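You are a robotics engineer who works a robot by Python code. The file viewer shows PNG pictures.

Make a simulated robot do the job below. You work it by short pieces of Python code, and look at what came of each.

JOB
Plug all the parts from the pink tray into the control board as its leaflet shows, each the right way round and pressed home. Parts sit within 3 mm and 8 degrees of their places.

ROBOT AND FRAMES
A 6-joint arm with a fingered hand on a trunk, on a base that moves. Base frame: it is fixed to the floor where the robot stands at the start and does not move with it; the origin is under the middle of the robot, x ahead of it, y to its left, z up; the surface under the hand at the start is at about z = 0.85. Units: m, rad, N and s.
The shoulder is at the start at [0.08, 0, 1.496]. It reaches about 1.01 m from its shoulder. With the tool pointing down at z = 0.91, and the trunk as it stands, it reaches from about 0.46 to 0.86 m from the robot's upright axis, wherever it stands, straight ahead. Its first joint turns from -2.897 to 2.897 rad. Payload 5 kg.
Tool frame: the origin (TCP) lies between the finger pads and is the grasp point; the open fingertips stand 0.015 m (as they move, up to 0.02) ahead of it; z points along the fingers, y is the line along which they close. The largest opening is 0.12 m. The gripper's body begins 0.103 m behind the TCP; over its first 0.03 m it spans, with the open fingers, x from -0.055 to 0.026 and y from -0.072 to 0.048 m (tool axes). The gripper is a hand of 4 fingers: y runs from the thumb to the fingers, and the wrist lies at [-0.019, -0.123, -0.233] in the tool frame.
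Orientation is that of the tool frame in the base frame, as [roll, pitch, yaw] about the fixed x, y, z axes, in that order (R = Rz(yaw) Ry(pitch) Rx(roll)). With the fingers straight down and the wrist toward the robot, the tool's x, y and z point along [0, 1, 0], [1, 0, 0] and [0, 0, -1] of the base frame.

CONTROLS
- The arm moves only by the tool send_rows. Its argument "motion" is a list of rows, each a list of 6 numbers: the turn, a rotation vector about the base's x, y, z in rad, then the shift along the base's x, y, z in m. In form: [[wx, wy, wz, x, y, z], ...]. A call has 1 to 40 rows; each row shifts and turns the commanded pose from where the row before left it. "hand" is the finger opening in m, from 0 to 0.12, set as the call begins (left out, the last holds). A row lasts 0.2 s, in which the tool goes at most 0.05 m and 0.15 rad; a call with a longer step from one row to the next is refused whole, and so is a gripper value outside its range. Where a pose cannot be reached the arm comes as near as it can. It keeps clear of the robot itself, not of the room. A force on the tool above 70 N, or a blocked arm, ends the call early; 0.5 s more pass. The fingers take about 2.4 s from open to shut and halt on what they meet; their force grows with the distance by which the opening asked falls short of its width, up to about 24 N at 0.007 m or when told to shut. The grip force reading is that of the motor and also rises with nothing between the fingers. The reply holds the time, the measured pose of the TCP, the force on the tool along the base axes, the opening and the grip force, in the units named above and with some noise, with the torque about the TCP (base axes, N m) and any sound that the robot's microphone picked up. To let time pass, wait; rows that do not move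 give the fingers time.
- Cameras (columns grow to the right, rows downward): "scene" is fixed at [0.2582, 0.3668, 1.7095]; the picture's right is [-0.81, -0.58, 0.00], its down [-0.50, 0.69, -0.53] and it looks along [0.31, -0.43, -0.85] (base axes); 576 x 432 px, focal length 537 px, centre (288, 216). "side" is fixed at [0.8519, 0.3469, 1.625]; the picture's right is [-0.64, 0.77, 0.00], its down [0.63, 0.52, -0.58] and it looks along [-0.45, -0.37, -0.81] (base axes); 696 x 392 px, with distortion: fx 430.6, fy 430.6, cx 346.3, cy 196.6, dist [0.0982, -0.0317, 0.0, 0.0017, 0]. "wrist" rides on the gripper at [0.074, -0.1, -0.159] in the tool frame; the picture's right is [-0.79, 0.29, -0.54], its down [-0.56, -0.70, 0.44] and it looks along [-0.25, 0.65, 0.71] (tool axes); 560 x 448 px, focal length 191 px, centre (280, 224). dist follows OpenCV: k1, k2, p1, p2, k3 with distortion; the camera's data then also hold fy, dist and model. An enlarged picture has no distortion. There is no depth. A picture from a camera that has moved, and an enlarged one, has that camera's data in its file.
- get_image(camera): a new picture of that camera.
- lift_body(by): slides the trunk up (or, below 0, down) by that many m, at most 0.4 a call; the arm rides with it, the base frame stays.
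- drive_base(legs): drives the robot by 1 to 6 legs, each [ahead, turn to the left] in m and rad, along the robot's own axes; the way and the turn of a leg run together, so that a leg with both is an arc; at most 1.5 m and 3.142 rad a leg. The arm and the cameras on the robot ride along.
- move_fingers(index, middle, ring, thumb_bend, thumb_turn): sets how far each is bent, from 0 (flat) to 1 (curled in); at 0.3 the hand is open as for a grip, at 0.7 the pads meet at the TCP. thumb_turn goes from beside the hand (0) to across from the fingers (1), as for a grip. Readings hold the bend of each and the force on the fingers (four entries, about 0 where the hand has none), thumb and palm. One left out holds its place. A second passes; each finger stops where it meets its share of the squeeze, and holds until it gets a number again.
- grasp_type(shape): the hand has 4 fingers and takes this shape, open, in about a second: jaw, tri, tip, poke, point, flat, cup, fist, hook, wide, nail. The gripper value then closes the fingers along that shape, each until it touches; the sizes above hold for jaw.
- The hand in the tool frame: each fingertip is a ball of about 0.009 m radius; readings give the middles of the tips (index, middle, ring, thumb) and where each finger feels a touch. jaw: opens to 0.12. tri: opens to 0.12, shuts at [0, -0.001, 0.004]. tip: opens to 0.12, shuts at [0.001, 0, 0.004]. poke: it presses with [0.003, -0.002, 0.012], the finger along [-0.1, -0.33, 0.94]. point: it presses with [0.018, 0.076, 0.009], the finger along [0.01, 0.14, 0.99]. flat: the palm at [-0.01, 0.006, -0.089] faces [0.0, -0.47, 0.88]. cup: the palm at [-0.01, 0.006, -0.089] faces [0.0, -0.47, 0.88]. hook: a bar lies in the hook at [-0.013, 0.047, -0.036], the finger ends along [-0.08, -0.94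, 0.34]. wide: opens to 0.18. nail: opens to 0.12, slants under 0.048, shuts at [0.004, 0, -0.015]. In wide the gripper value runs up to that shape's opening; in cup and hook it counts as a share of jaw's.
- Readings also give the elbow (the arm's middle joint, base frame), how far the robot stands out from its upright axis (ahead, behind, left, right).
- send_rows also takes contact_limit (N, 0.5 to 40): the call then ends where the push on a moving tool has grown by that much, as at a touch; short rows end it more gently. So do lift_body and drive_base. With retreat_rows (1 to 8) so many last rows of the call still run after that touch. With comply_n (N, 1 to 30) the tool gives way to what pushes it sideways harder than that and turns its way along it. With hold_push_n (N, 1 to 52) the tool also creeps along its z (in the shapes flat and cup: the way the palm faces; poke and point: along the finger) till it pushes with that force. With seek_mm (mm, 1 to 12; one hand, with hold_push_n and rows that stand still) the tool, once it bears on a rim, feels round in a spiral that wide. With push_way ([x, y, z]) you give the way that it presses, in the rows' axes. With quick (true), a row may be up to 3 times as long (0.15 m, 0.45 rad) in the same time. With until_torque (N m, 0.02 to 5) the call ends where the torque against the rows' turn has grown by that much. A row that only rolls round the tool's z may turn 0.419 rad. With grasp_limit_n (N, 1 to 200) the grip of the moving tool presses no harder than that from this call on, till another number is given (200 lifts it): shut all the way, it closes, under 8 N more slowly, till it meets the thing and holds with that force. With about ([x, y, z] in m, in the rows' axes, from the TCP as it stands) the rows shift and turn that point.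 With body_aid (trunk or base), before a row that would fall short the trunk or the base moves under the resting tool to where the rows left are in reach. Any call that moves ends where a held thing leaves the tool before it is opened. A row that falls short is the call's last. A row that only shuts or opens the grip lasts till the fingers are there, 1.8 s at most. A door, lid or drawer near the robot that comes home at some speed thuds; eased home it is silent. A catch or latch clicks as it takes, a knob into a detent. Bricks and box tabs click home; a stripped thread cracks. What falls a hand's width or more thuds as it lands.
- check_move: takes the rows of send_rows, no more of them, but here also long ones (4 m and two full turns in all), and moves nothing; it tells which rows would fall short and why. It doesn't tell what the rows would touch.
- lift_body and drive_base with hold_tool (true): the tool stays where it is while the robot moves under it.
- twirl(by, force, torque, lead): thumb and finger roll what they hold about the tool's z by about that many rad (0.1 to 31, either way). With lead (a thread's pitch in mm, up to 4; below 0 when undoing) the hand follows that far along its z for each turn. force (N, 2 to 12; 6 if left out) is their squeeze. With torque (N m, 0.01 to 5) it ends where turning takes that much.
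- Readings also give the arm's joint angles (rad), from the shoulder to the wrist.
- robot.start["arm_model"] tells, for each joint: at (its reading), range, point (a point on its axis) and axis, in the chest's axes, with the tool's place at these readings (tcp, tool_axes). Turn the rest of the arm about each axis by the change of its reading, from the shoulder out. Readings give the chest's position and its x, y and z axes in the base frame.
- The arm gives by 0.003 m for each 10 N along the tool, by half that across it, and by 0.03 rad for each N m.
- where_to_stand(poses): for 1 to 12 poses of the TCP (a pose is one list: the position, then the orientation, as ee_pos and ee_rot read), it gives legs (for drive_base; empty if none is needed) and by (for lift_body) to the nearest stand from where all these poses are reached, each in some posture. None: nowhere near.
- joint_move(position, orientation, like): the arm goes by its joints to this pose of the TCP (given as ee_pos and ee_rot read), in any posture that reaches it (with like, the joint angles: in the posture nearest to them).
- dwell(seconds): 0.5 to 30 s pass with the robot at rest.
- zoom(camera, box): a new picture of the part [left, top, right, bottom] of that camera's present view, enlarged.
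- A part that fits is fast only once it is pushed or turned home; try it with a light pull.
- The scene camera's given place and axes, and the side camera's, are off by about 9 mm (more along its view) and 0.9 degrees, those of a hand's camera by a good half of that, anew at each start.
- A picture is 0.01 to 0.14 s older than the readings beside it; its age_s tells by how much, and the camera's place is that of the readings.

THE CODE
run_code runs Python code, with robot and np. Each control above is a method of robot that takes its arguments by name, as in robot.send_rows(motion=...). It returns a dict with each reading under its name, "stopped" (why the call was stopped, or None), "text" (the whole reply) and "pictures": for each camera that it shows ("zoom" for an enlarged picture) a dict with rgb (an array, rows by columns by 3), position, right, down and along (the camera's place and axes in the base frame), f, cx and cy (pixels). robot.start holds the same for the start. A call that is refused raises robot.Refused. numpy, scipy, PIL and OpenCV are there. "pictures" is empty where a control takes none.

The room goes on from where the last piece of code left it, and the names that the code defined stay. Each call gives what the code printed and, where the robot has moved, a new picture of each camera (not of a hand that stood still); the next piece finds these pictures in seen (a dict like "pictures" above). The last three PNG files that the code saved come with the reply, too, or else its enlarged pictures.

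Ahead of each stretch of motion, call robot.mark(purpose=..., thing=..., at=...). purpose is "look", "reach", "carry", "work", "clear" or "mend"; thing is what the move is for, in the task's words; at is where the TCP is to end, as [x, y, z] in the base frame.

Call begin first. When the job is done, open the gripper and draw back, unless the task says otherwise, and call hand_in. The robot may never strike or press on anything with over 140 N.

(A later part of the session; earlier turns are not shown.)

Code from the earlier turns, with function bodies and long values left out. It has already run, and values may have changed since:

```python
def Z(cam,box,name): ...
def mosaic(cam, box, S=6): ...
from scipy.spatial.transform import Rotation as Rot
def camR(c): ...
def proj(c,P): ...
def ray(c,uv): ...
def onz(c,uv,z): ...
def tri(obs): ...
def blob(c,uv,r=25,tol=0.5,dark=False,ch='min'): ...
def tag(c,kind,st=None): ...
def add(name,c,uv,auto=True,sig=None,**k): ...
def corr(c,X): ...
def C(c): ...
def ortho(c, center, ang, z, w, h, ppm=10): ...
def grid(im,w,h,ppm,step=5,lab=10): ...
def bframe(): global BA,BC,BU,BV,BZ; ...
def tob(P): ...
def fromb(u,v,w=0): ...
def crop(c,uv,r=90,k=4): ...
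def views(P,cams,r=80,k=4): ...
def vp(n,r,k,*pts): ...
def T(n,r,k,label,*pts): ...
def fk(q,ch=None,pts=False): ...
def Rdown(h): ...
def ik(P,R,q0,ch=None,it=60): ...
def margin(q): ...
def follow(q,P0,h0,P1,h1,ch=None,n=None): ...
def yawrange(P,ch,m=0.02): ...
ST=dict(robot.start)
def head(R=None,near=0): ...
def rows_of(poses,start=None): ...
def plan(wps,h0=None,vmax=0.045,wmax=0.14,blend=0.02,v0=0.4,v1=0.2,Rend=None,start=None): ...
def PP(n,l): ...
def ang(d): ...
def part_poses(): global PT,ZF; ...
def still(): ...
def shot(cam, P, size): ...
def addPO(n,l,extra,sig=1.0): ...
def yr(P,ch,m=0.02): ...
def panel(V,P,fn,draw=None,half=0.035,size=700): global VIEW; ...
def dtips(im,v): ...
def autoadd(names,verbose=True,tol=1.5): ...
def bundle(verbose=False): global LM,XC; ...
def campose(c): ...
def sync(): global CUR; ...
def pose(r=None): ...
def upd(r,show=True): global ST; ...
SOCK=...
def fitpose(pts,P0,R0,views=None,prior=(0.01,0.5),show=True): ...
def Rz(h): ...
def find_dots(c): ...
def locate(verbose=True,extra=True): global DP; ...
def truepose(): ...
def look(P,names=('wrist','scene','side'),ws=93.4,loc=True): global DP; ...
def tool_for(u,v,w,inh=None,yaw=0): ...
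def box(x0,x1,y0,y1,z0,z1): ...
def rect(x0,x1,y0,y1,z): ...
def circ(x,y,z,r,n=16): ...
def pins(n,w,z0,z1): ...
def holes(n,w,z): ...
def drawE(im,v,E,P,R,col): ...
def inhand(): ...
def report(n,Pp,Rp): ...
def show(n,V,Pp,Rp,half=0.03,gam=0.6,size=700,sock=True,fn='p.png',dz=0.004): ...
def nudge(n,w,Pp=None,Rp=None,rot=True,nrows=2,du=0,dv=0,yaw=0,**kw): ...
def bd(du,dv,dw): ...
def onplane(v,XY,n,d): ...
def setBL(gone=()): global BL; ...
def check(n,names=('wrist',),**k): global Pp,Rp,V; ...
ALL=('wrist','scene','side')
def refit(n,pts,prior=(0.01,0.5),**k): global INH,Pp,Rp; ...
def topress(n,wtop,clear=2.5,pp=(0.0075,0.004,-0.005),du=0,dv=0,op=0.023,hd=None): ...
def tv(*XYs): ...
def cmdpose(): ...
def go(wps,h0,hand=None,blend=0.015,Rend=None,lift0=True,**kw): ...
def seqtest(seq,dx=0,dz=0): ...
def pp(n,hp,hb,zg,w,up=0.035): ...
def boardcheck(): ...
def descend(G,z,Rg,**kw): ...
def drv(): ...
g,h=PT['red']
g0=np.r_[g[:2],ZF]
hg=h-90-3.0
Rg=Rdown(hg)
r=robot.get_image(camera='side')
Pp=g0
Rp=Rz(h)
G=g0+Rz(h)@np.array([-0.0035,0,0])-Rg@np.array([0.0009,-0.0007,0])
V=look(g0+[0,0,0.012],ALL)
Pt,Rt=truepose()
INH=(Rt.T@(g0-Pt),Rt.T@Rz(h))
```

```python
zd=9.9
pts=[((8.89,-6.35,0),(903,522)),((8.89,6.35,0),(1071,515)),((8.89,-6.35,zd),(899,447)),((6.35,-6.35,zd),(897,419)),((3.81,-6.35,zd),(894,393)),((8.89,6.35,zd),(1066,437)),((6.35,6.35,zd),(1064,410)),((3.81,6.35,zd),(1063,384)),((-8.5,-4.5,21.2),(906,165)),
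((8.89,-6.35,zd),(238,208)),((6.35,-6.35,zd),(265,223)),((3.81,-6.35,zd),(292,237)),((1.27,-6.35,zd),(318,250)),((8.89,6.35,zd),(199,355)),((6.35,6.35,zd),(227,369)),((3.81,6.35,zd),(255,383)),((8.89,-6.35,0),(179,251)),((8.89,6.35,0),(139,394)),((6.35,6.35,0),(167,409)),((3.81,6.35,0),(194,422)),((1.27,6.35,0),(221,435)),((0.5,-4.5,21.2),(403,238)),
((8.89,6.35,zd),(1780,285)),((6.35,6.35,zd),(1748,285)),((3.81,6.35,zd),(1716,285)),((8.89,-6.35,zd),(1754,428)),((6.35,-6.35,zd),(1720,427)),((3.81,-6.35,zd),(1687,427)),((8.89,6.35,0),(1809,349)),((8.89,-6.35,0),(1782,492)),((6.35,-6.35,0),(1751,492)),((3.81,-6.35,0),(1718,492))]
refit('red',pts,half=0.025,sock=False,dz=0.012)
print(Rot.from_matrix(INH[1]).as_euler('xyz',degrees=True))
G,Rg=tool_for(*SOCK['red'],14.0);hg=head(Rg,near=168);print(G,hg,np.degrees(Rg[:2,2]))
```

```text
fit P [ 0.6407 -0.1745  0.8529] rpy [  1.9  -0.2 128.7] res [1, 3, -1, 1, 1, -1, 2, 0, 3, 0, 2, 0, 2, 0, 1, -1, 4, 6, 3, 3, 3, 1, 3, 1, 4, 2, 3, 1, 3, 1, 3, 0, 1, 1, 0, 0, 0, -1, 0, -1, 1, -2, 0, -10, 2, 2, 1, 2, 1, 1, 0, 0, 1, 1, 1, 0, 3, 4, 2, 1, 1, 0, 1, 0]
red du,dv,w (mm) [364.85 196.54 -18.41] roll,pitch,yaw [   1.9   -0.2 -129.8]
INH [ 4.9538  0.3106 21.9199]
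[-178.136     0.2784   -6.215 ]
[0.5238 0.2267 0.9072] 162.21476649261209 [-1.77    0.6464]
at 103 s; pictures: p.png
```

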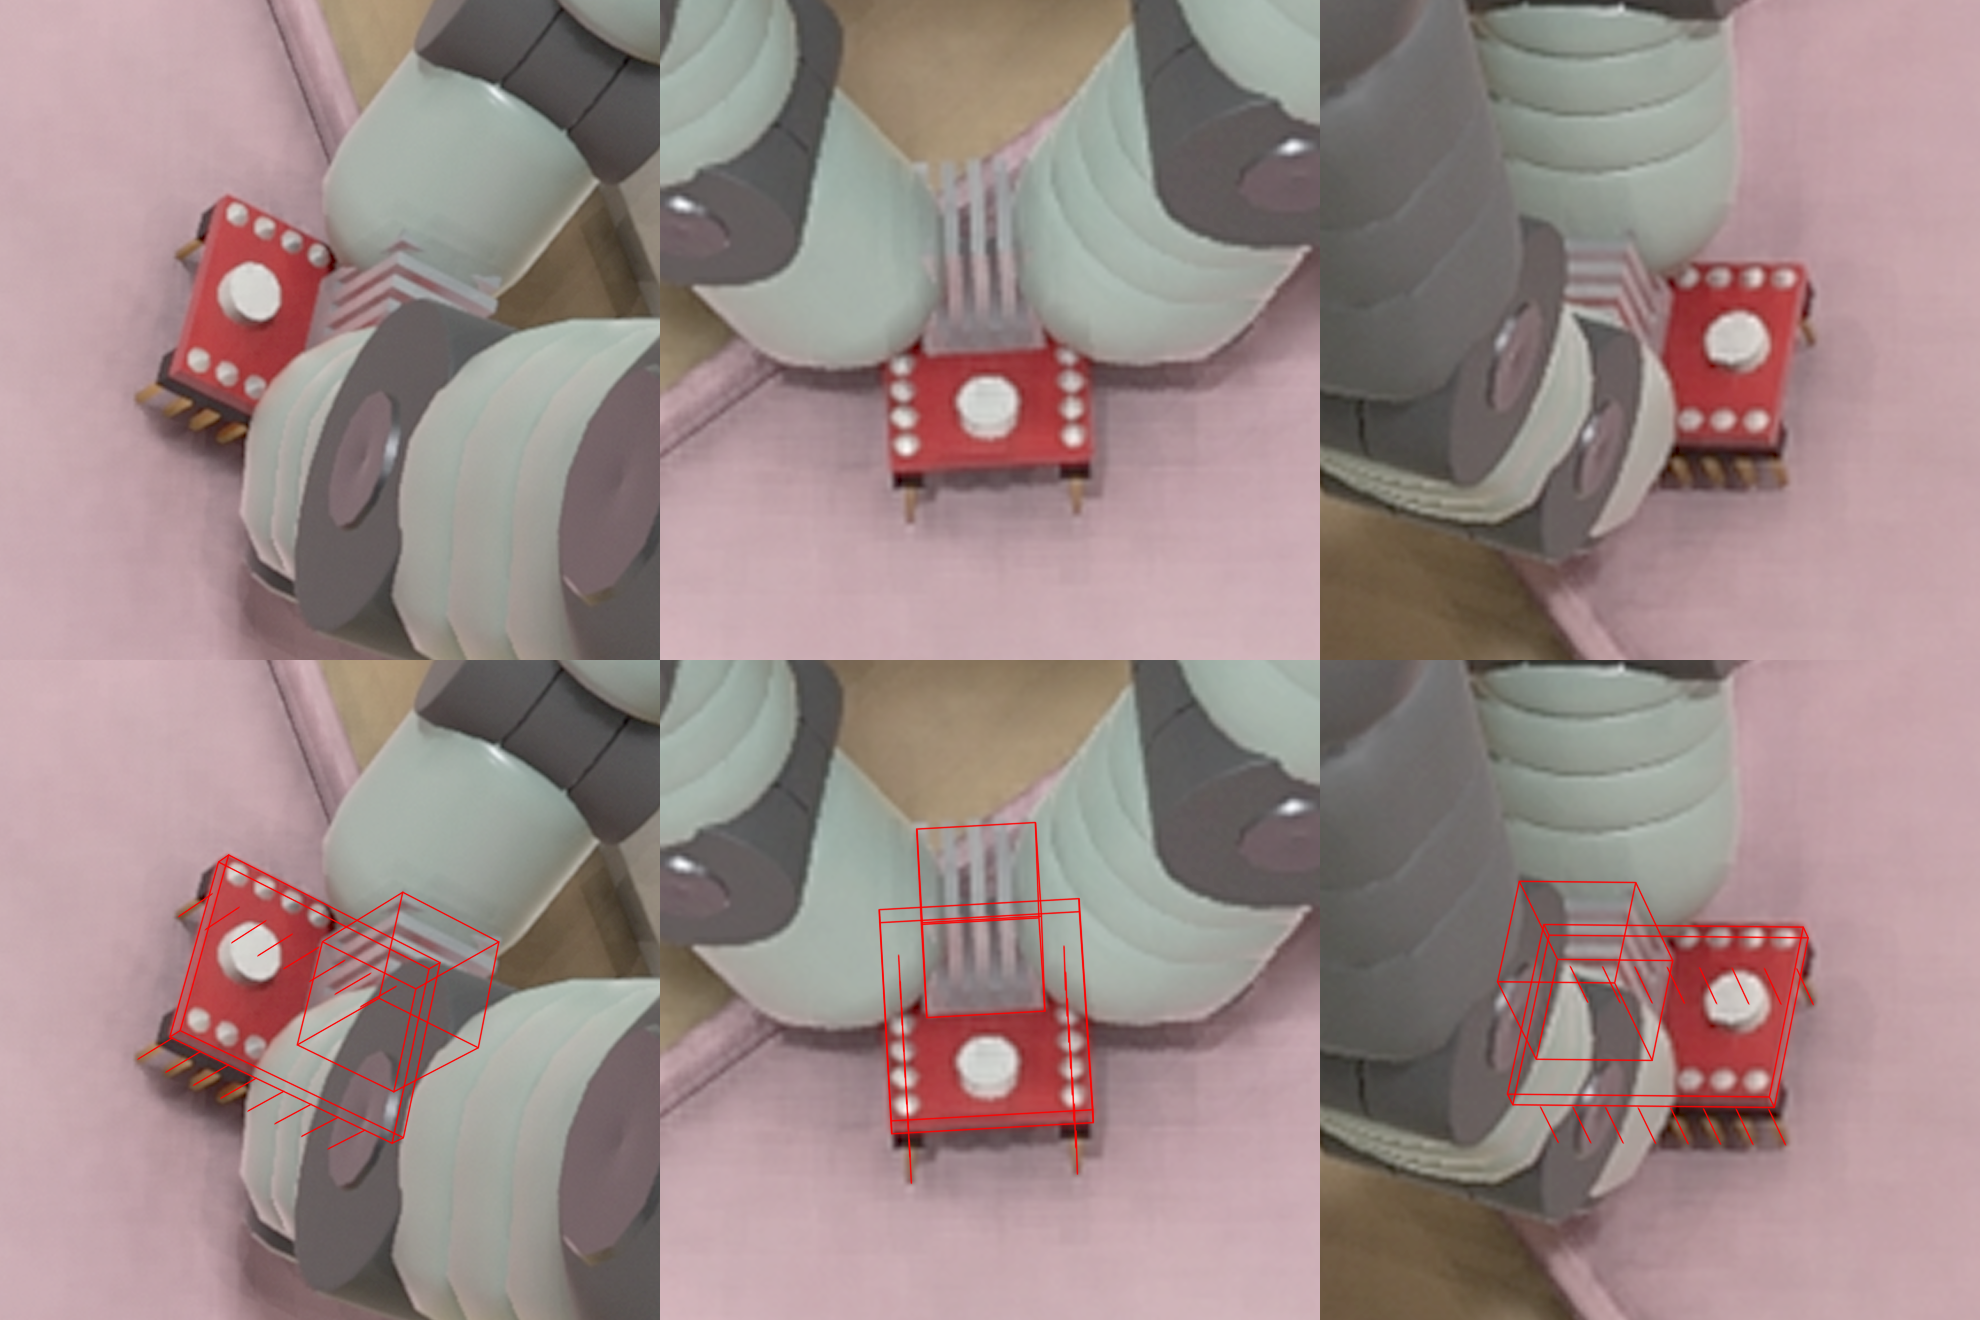

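```python
setBL(gone=['romdot','red'])
robot.mark(purpose='carry',thing='red driver',at=(G-[0,0,0.011]).tolist())
Pt,Rt=truepose()
go([(Pt+[-0.004,0.004,0.06],34),(G+[0,0,0.03],hg),(G,hg)],32,blend=0.03,Rend=Rg)
check('red',ALL,half=0.025,dz=0.002)
```

```text
20 rows would fall short: row 20 (row 20: the arm is stretched; short by 0.01 m and 0.0 rad; the last pose is in reach with the trunk moved by -0.05 m; with body_aid the robot looks for a place from which the rows are in reach)
Traceback (most recent call last):
  File "code88", line 4, in <module>
    go([(Pt+[-0.004,0.004,0.06],34),(G+[0,0,0.03],hg),(G,hg)],32,blend=0.03,Rend=Rg)
    ~~^^^^^^^^^^^^^^^^^^^^^^^^^^^^^^^^^^^^^^^^^^^^^^^^^^^^^^^^^^^^^^^^^^^^^^^^^^^^^^
  File "code64", line 10, in go
    if 'every row' not in t: raise RuntimeError(t)
                             ^^^^^^^^^^^^^^^^^^^^^
RuntimeError: would fall short: row 20 (row 20: the arm is stretched; short by 0.01 m and 0.0 rad; the last pose is in reach with the trunk moved by -0.05 m; with body_aid the robot looks for a place from which the rows are in reach)
at 103 s; pictures: scene, wrist, side
```

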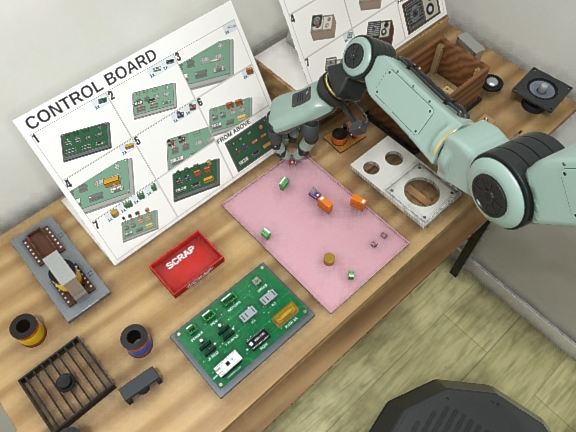

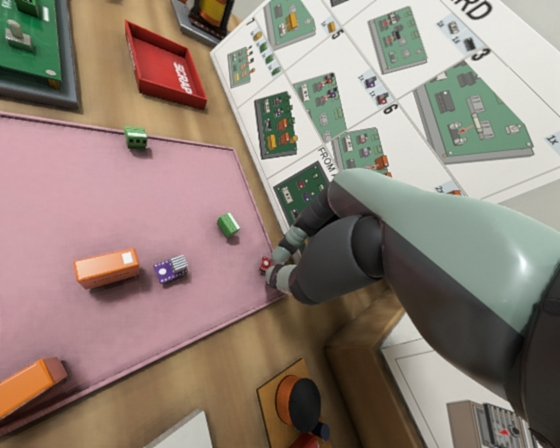

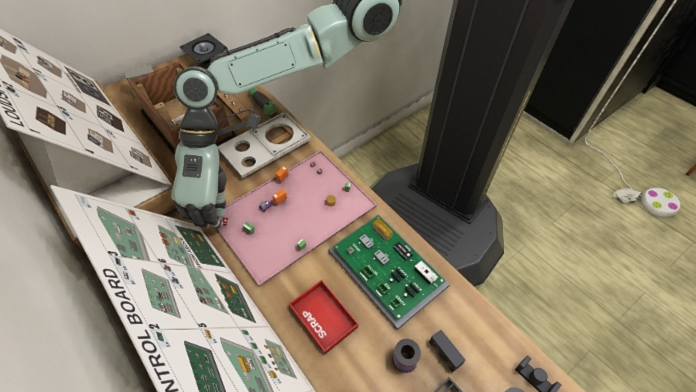

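```python
def S(n,z): return np.r_[fromb(*SOCK[n])[:2],z]
def T(n,z): return np.r_[PT[n][0][:2],z]
seqs={'red':[(G+[0,0,0.04],hg),(G-[0,0,0.02],hg)],
'pur':[(T('pur',0.93),-99),(T('pur',0.874),-99),(S('pur',0.93),-17),(S('pur',0.888),-17)],
'rel1':[(T('rel1',0.93),80),(T('rel1',0.878),80),(S('rel1',0.94),-15),(S('rel1',0.89),-15)],
'rel2':[(T('rel2',0.93),-88),(T('rel2',0.878),-88),(S('rel2',0.94),-15),(S('rel2',0.89),-15)],
'p4':[(T('p4',0.93),1),(T('p4',0.872),1),(S('p4',0.94),-15),(S('p4',0.885),-15)],
'p3':[(T('p3',0.93),-99),(T('p3',0.872),-99),(S('p3',0.94),-15),(S('p3',0.885),-15)],
'p2A':[(T('p2',0.93),28),(T('p2',0.872),28),(S('p2',0.94),-105),(S('p2',0.885),-105)],
'p2X':[(T('p2',0.93),118),(T('p2',0.872),118),(S('p2',0.94),-15),(S('p2',0.885),-15)],
'knob':[(T('knob',0.93),-15),(T('knob',0.868),-15),(S('knob',0.94),-15),(S('knob',0.885),-15)]}
for dz in (0,-0.03,-0.05):
    print('dz',dz)
    for k,s in seqs.items(): print('  ',k,seqtest(s,0,dz)[:140])
```

```text
dz 0
   red would fall short: row 3 (row 3: the arm is stretched; short by 0.012 m and 0.0 rad; the last pose is in reach with the trunk moved by -0.05 
   pur every row is in reach
   rel1 every row is in reach
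   rel2 every row is in reach
   p4 every row is in reach
   p3 every row is in reach
   p2A every row is in reach
   p2X would fall short: row 1, 2 (row 1: joint 5 at its end (1 is at the shoulder); short by 0.063 m and 0.332 rad; another posture of the arm rea
   knob every row is in reach
dz -0.03
   red would fall short: row 2 (row 2: joint 5 at its end (1 is at the shoulder); short by 0.073 m and 0.367 rad; another posture of the arm reache
   pur every row is in reach
   rel1 every row is in reach
   rel2 every row is in reach
   p4 every row is in reach
   p3 every row is in reach
   p2A would fall short: row 4 (row 4: joint 5 at its end (1 is at the shoulder); short by 0.037 m and 0.279 rad; another posture of the arm reache
   p2X would fall short: row 1, 2, 3 (row 1: joint 5 at its end (1 is at the shoulder); short by 0.081 m and 0.419 rad; another posture of the arm 
   knob every row is in reach
dz -0.05
   red would fall short: row 2, 3 (row 2: joint 5 at its end (1 is at the shoulder); short by 0.101 m and 0.506 rad; another posture of the arm rea
   pur every row is in reach
   rel1 every row is in reach
   rel2 every row is in reach
   p4 every row is in reach
   p3 every row is in reach
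   p2A would fall short: row 4, 5 (row 4: joint 5 at its end (1 is at the shoulder); short by 0.054 m and 0.436 rad; another posture of the arm rea
   p2X would fall short: row 1, 2, 3 (row 1: joint 5 at its end (1 is at the shoulder); short by 0.091 m and 0.454 rad; another posture of the arm 
   knob every row is in reach
at 103 s; pictures: scene, wrist, side
```

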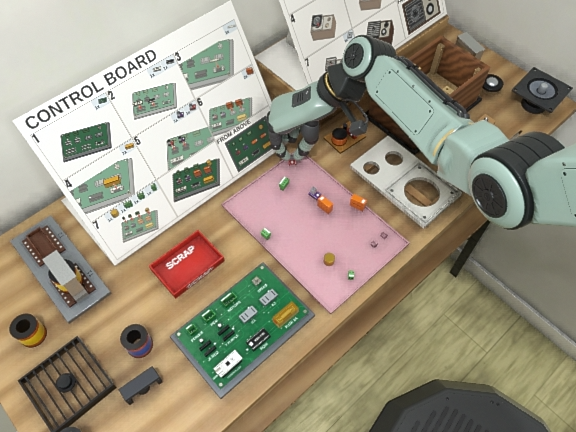

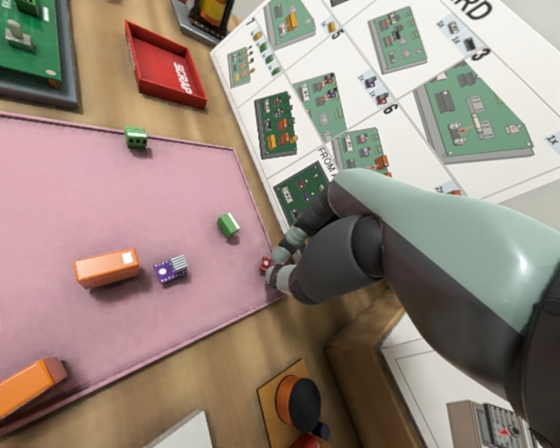

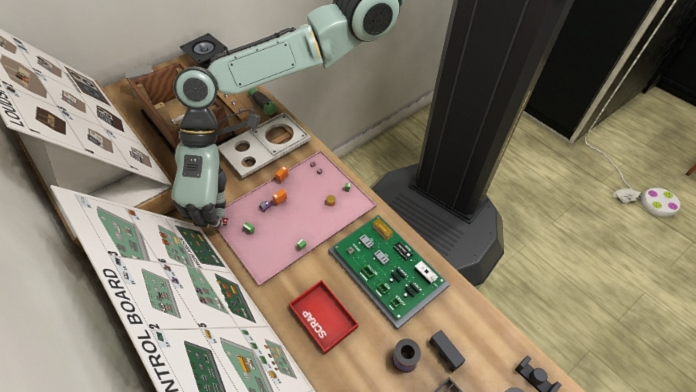

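```python
Pt,Rt=truepose()
for Rr,nm in ((Rg,'tilt'),(Rdown(hg),'plain')):
  for zz in (0.900,0.905,0.91,0.915,0.92,0.94,0.95,0.96,0.97):
    ps=plan([(Pt+[-0.004,0.004,0.06],34),(np.r_[G[:2],0.937],hg),(np.r_[G[:2],zz+1e-4],hg)],h0=32,blend=0.001,Rend=Rr)
    print(nm,zz,robot.check_move(motion=rows_of(ps))['text'].split('\n')[0][:120])
```

```text
tilt 0.9 would fall short: row 20, 21 (row 20: the arm is stretched; short by 0.007 m and 0.0 rad; the last pose is in reach with
tilt 0.905 would fall short: row 20, 21 (row 20: the arm is stretched; short by 0.004 m and 0.0 rad; the last pose is in reach with
tilt 0.91 would fall short: row 21 (row 21: the arm is stretched; short by 0.007 m and 0.0 rad; the last pose is in reach with the
tilt 0.915 every row is in reach
tilt 0.92 every row is in reach
tilt 0.94 every row is in reach
tilt 0.95 every row is in reach
tilt 0.96 every row is in reach
tilt 0.97 would fall short: row 21 (row 21: joint 5 at its end (1 is at the shoulder); short by 0.01 m and 0.0 rad; the last pose 
plain 0.9 every row is in reach
plain 0.905 every row is in reach
plain 0.91 every row is in reach
plain 0.915 every row is in reach
plain 0.92 every row is in reach
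plain 0.94 every row is in reach
plain 0.95 every row is in reach
plain 0.96 would fall short: row 21 (row 21: joint 5 at its end (1 is at the shoulder); short by 0.007 m and 0.0 rad; the last pose
plain 0.97 would fall short: row 20, 21 (row 20: joint 5 at its end (1 is at the shoulder); short by 0.007 m and 0.0 rad; the last
at 103 s; pictures: scene, wrist, side
```

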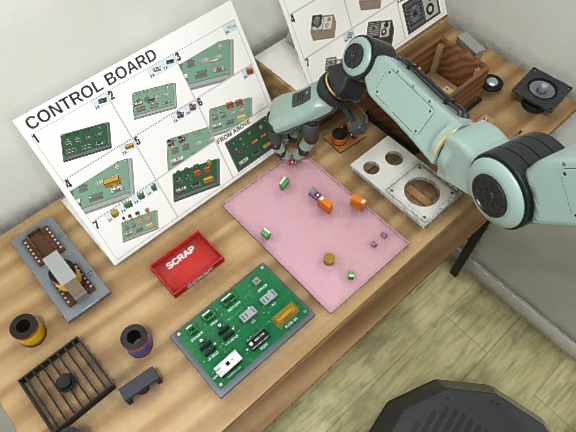

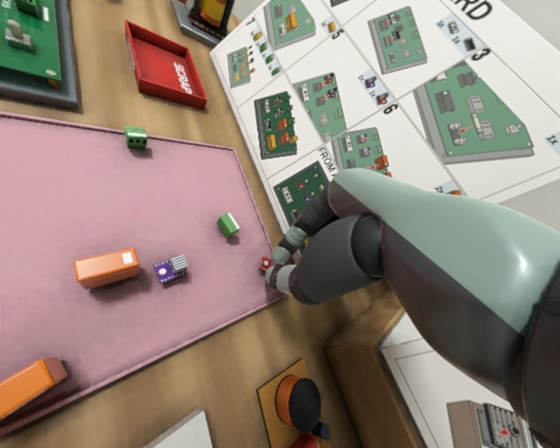

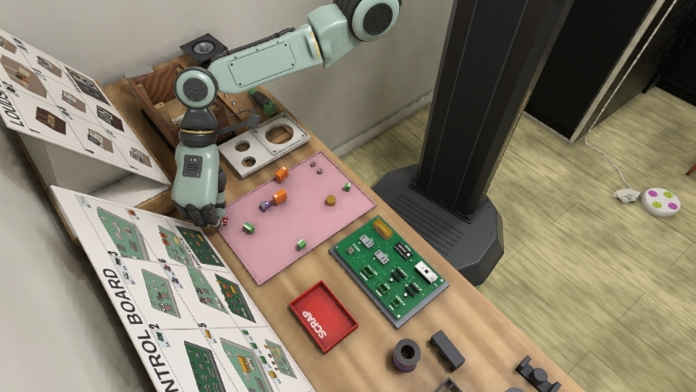

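```python
robot.mark(purpose='carry',thing='red driver',at=(G-[0,0,0.011]).tolist())
go([(Pt+[-0.004,0.004,0.06],34),(G+[0,0,0.031],hg)],32,blend=0.03,Rend=Rg)
upd(robot.lift_body(by=-0.03))
check('red',ALL,half=0.025,dz=0.002)
```

```text
20 rows every row is in reach
t 107.4 P [0.5234 0.2281 0.9392] ee-P [ 0.6  1.9 -0.3] head 162.28 tilt [-1.83  0.52] F [-0.6, -0.1, 0.3] M [-0.04, 0.0, 0.0] open 0.0052 grip 10.2 ff [9.1, 0.0, 0.0, 0.0, 9.2, 0.0] stopped None ['touch: [[0.002, 0.0046, 0.0042], -, -, [0.0011, -0.004, 0.0039]]']
t 108.4 P [0.5243 0.2282 0.9068] ee-P [-1.6 -0.1  2.2] head 162.25 tilt [-1.64  0.6 ] F [0.5, -0.5, 0.0] M [0.02, -0.03, -0.02] open 0.0052 grip 10.6 ff [9.4, 0.1, 0.0, 0.0, 9.4, 0.0] stopped None ['touch: [[0.0021, 0.0041, 0.004], -, -, [0.0007, -0.005, 0.0032]]']
locate n 24 median px 0.20 bad 2 dpose [ 2.5  1.  -1.9  0.8 -0.   1.7]
red du,dv,w (mm) [-1.72  0.97 15.27] roll,pitch,yaw [ 0.1  0.1 -0.1]
at 108 s; pictures: scene, wrist, side, p.png
```

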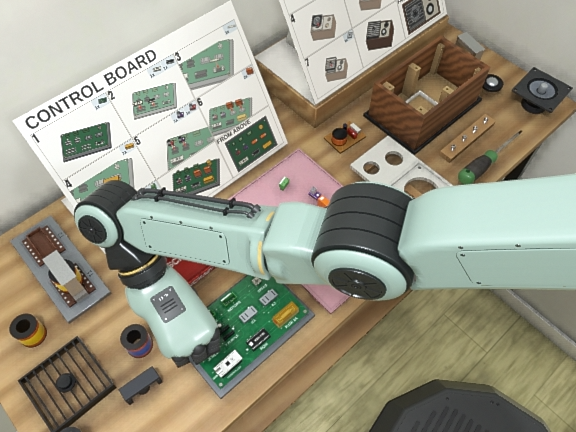

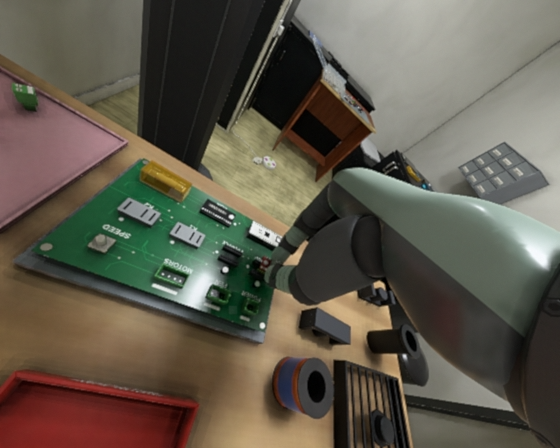

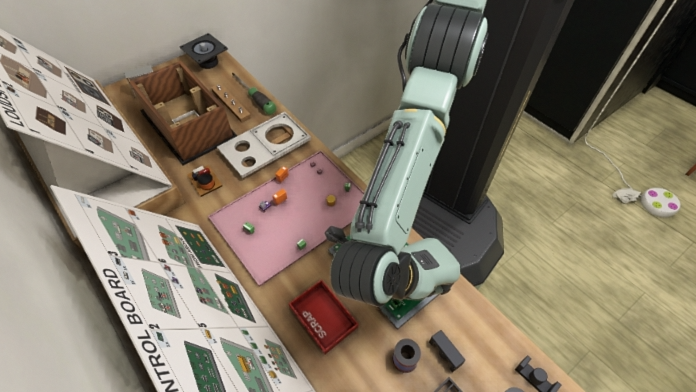

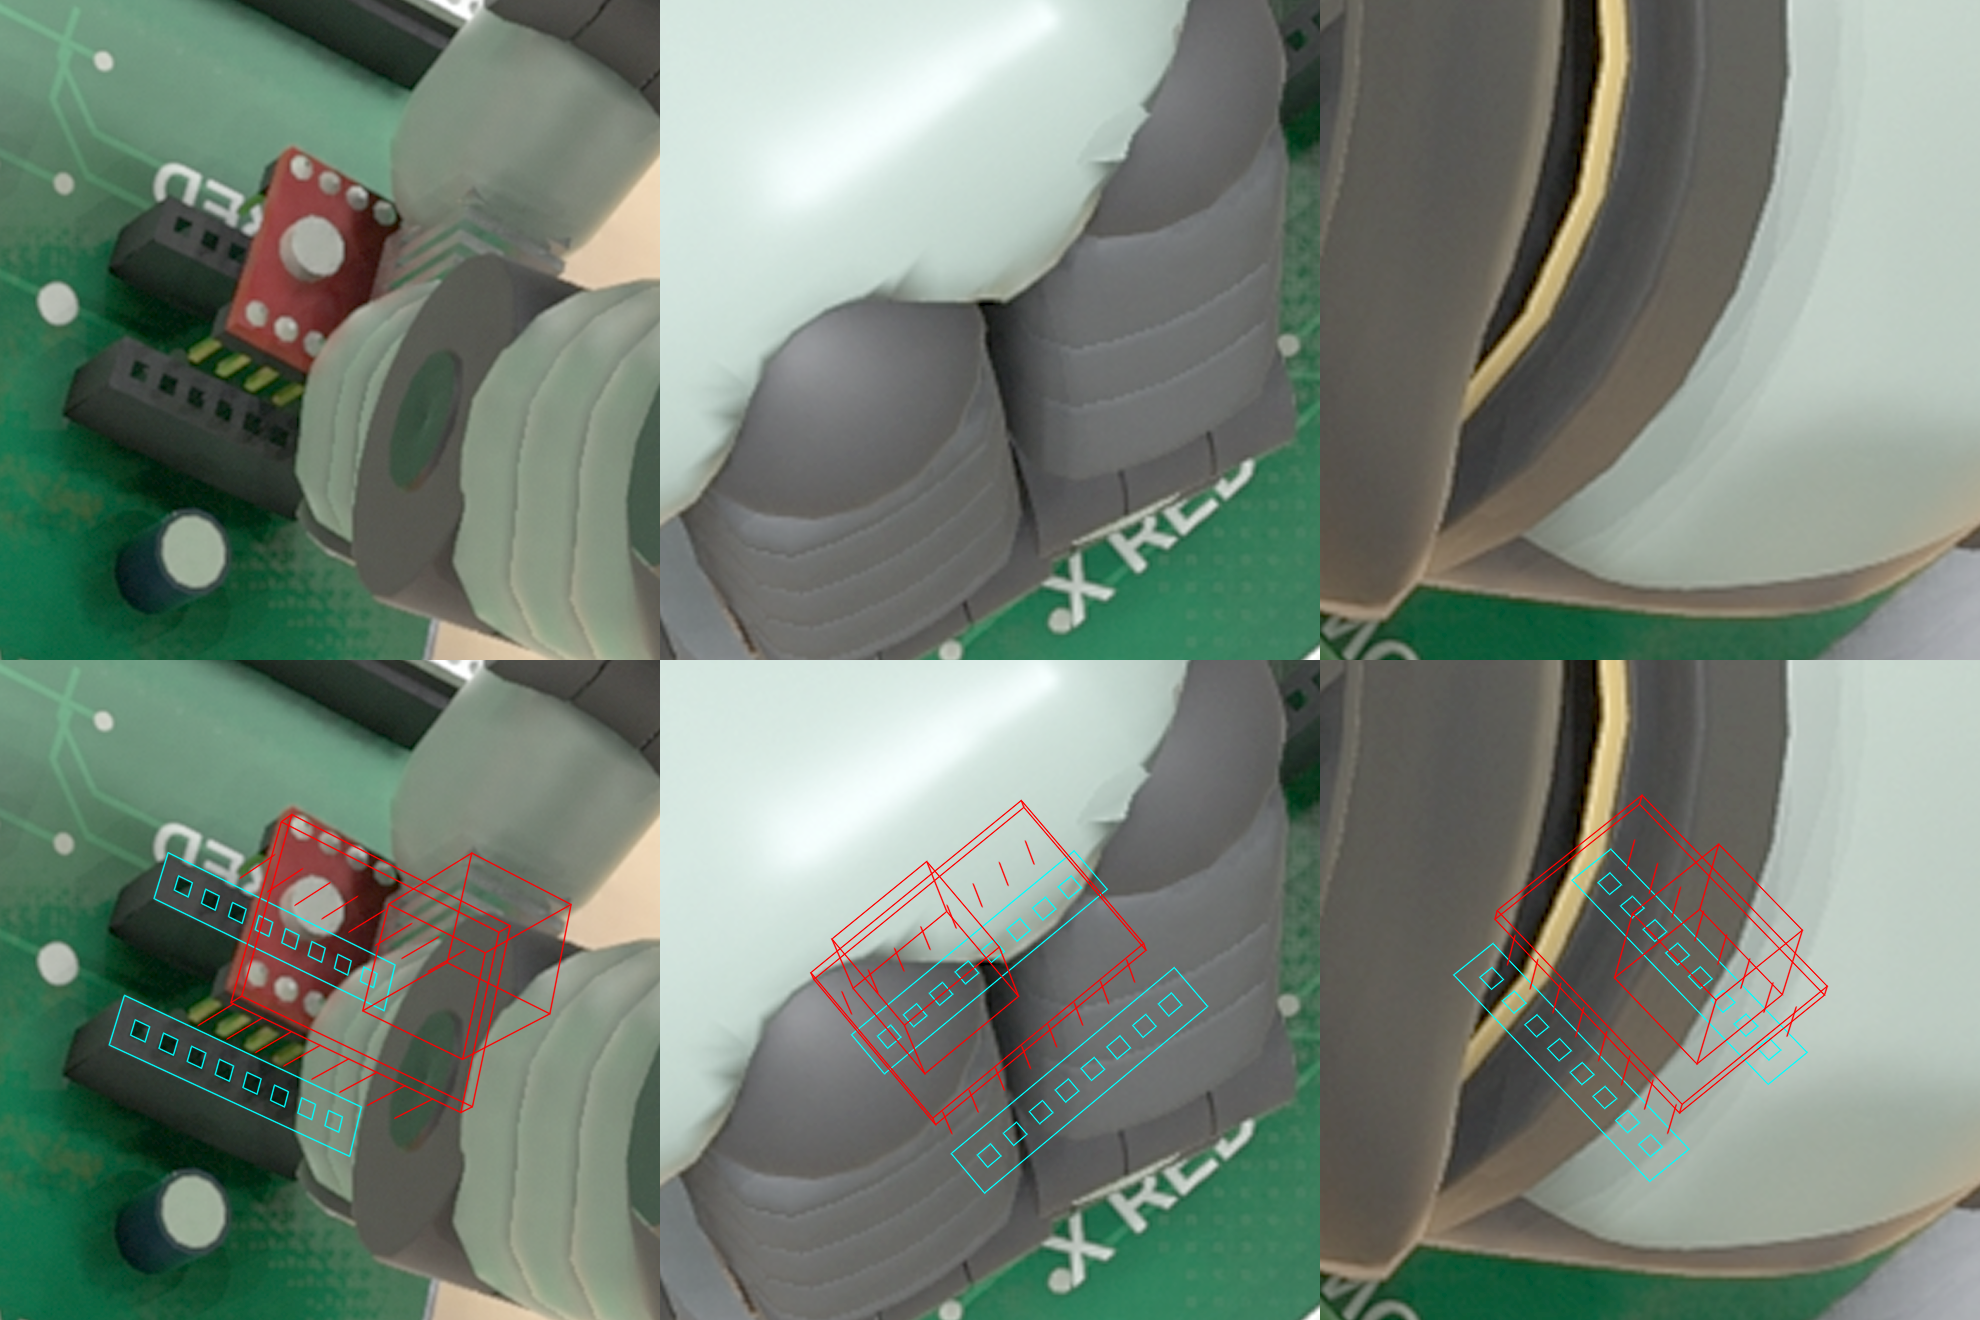

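```python
nudge('red',9.8,rot=False)
check('red',half=0.02,dz=0.002)
```

```text
nudge [-1.29 -1.49 -5.47] [0. 0. 0.]
t 109.1 P [0.5211 0.227  0.9024] ee-P [-0.9  0.1  2.2] head 162.22 tilt [-1.72  0.62] F [0.9, -0.6, 0.2] M [-0.01, 0.01, 0.0] open 0.0052 grip 10.0 ff [9.4, 0.0, 0.0, 0.0, 9.4, 0.0] stopped None ['touch: [[0.0021, 0.0047, 0.0035], -, -, [0.0015, -0.0046, 0.0036]]']
locate n 23 median px 0.25 bad 1 dpose [ 2.9 -0.7 -1.4  2.   0.   1. ]
red du,dv,w (mm) [-0.19 -0.75 10.18] roll,pitch,yaw [ 0.1  0.2 -0.1]
at 109 s; pictures: scene, wrist, side, p.png
```

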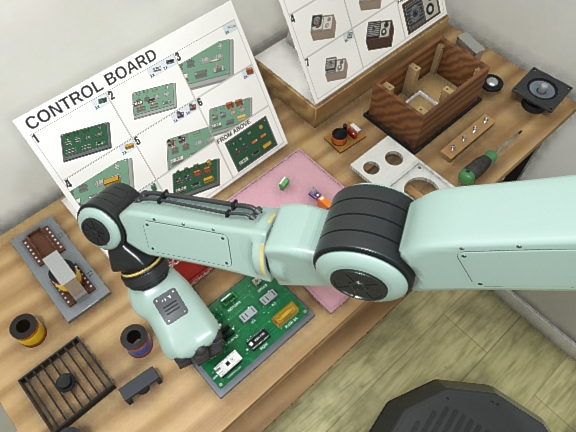

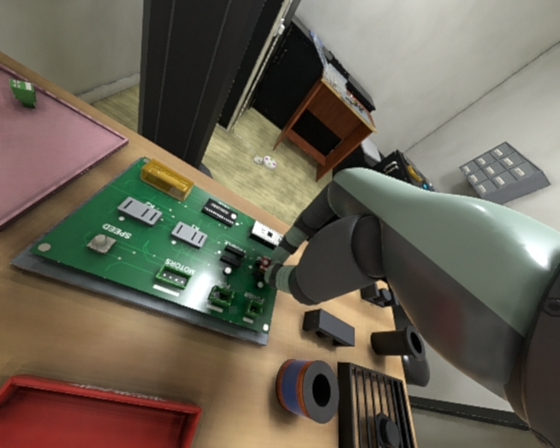

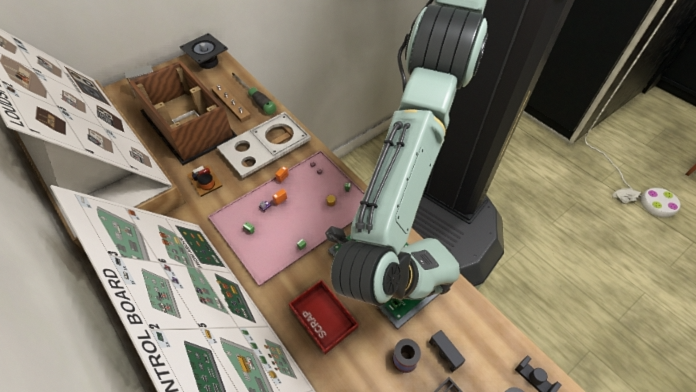

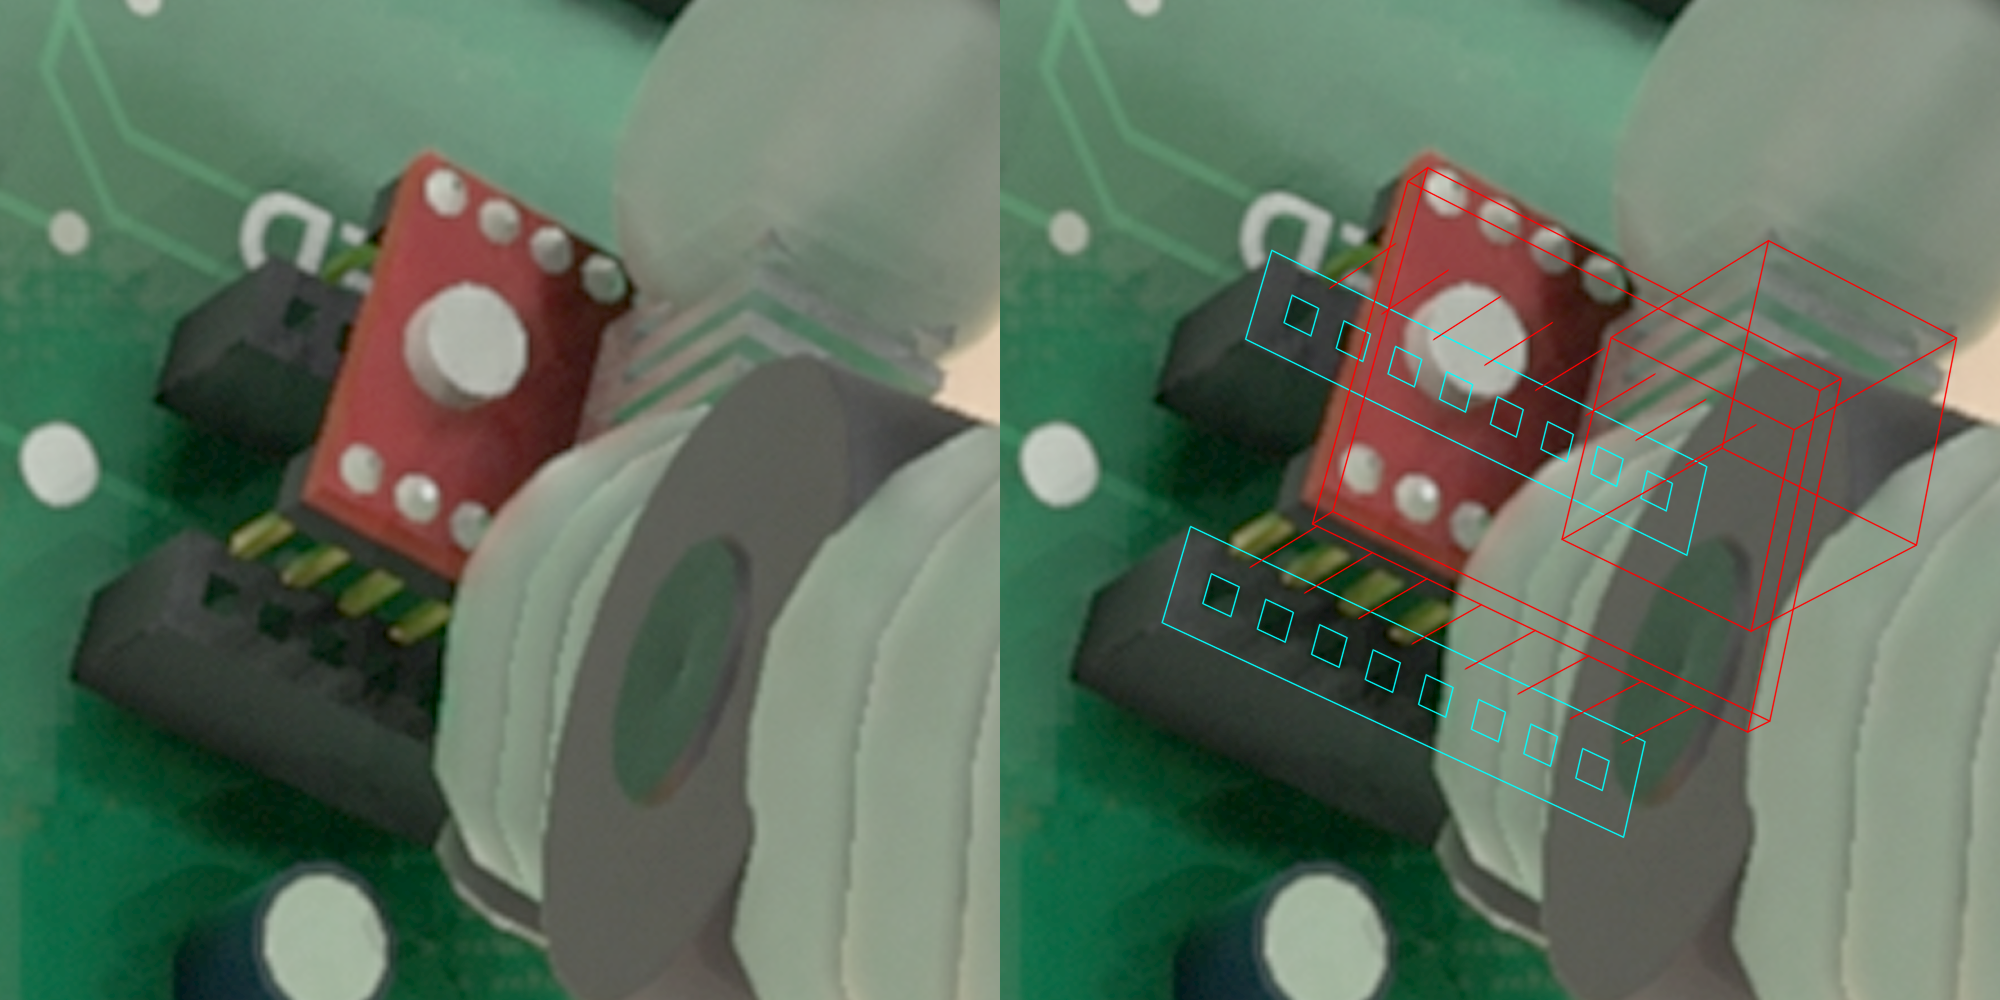

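```python
pts=[((8.89,-6.35,zd),(445,191)),((6.35,-6.35,zd),(498,220)),((3.81,-6.35,zd),(550,250)),((1.27,-6.35,zd),(602,279)),((8.89,6.35,zd),(360,469)),((6.35,6.35,zd),(417,497)),((3.81,6.35,zd),(472,526)),
((8.89,-6.35,0),(326,276)),((8.89,6.35,0),(234,551)),((6.35,6.35,0),(287,579)),((3.81,6.35,0),(342,607)),((1.27,6.35,0),(394,636)),((0.5,-4.5,21.2),(770,230)),((10.15,-7.65,9.6),(428,150)),((10.15,7.65,8),(301,498))]
refit('red',pts,prior=(0.0003,0.03),half=0.02,dz=0.002)
print(Rot.from_matrix(INH[1]).as_euler('xyz',degrees=True))
```

```text
fit P [0.5207 0.2218 0.8818] rpy [   1.5   -0.6 -104.1] res [2, 1, 2, 1, 2, 1, 1, 1, 2, -1, 0, 1, 0, 2, -3, 2, 1, -2, 1, -2, 0, -2, 0, -2, -4, -1, -2, 3, -1, 1]
red du,dv,w (mm) [ 0.63 -0.52 10.5 ] roll,pitch,yaw [ 1.5 -0.6 -2.5]
INH [ 5.744   0.0031 21.5842]
[-176.7038    0.9276   -3.7544]
at 109 s; pictures: p.png
```

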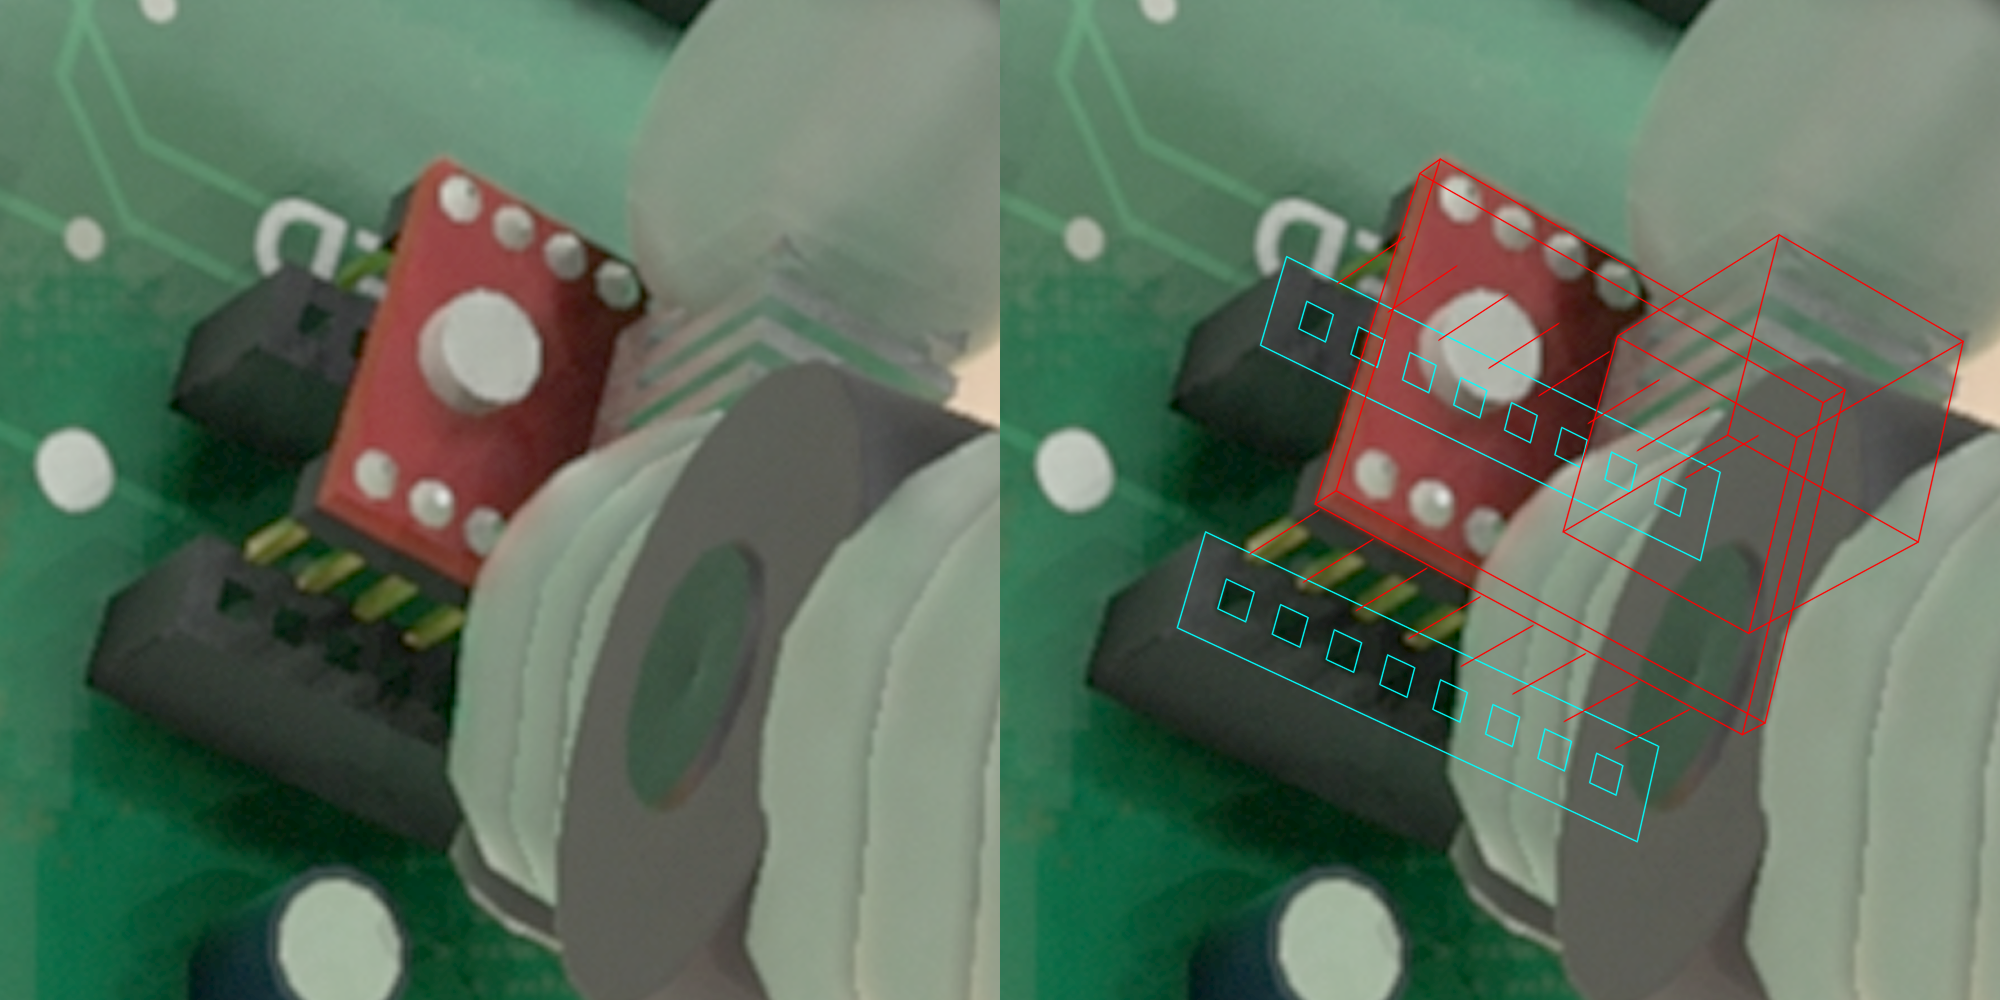

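```python
def nudge2(n,w,yawfix=1.0,du=0,dv=0,tilt=0.0,extra=None,**kw):
    Pp,Rp=inhand();Pt,Rt=truepose()
    a=Rot.from_matrix(Rz(np.degrees(BA))@Rp.T).as_rotvec();wv=a*np.array([tilt,tilt,yawfix])
    Q=Rot.from_rotvec(wv).as_matrix();Gp=fromb(SOCK[n][0]+du,SOCK[n][1]+dv,w)
    d=Gp+Q@(Pt-Pp)-Pt
    rows=[np.r_[wv*0.75,d[:2]*0.75,d[2]*0.3].tolist(),np.r_[wv*0.25,d[:2]*0.25,d[2]*0.7].tolist()]+(extra or [])
    print('nudge',(d*1000).round(2),np.degrees(wv).round(2))
    return upd(robot.send_rows(motion=rows,**kw))
INH=(INH[0]+np.array([-0.1,0.14,0.25])/1000,INH[1])
robot.mark(purpose='work',thing='red driver',at=(G-[0,0,0.011]).tolist())
nudge2('red',7.5,yawfix=0.9,contact_limit=4)
check('red',half=0.02,dz=0.004)
```

```text
nudge [ 0.55  0.47 -2.76] [0.   0.   2.25]
t 109.9 P [0.5242 0.2286 0.9003] ee-P [-2.  -1.2 -0.1] head 164.48 tilt [-1.75  0.55] F [0.2, 0.0, -0.2] M [0.02, -0.03, 0.01] open 0.0052 grip 10.2 ff [9.4, 0.0, 0.1, 0.1, 9.4, 0.0] stopped None ['touch: [[0.0016, 0.0045, 0.004], -, -, [0.0015, -0.004, 0.0045]]']
locate n 22 median px 0.21 bad 2 dpose [ 1.9 -0.8 -1.5 -0.  -0.7  0.2]
red du,dv,w (mm) [-0.44  0.42  7.37] roll,pitch,yaw [ 1.5 -0.6 -0.3]
at 110 s; pictures: scene, wrist, side, p.png
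```

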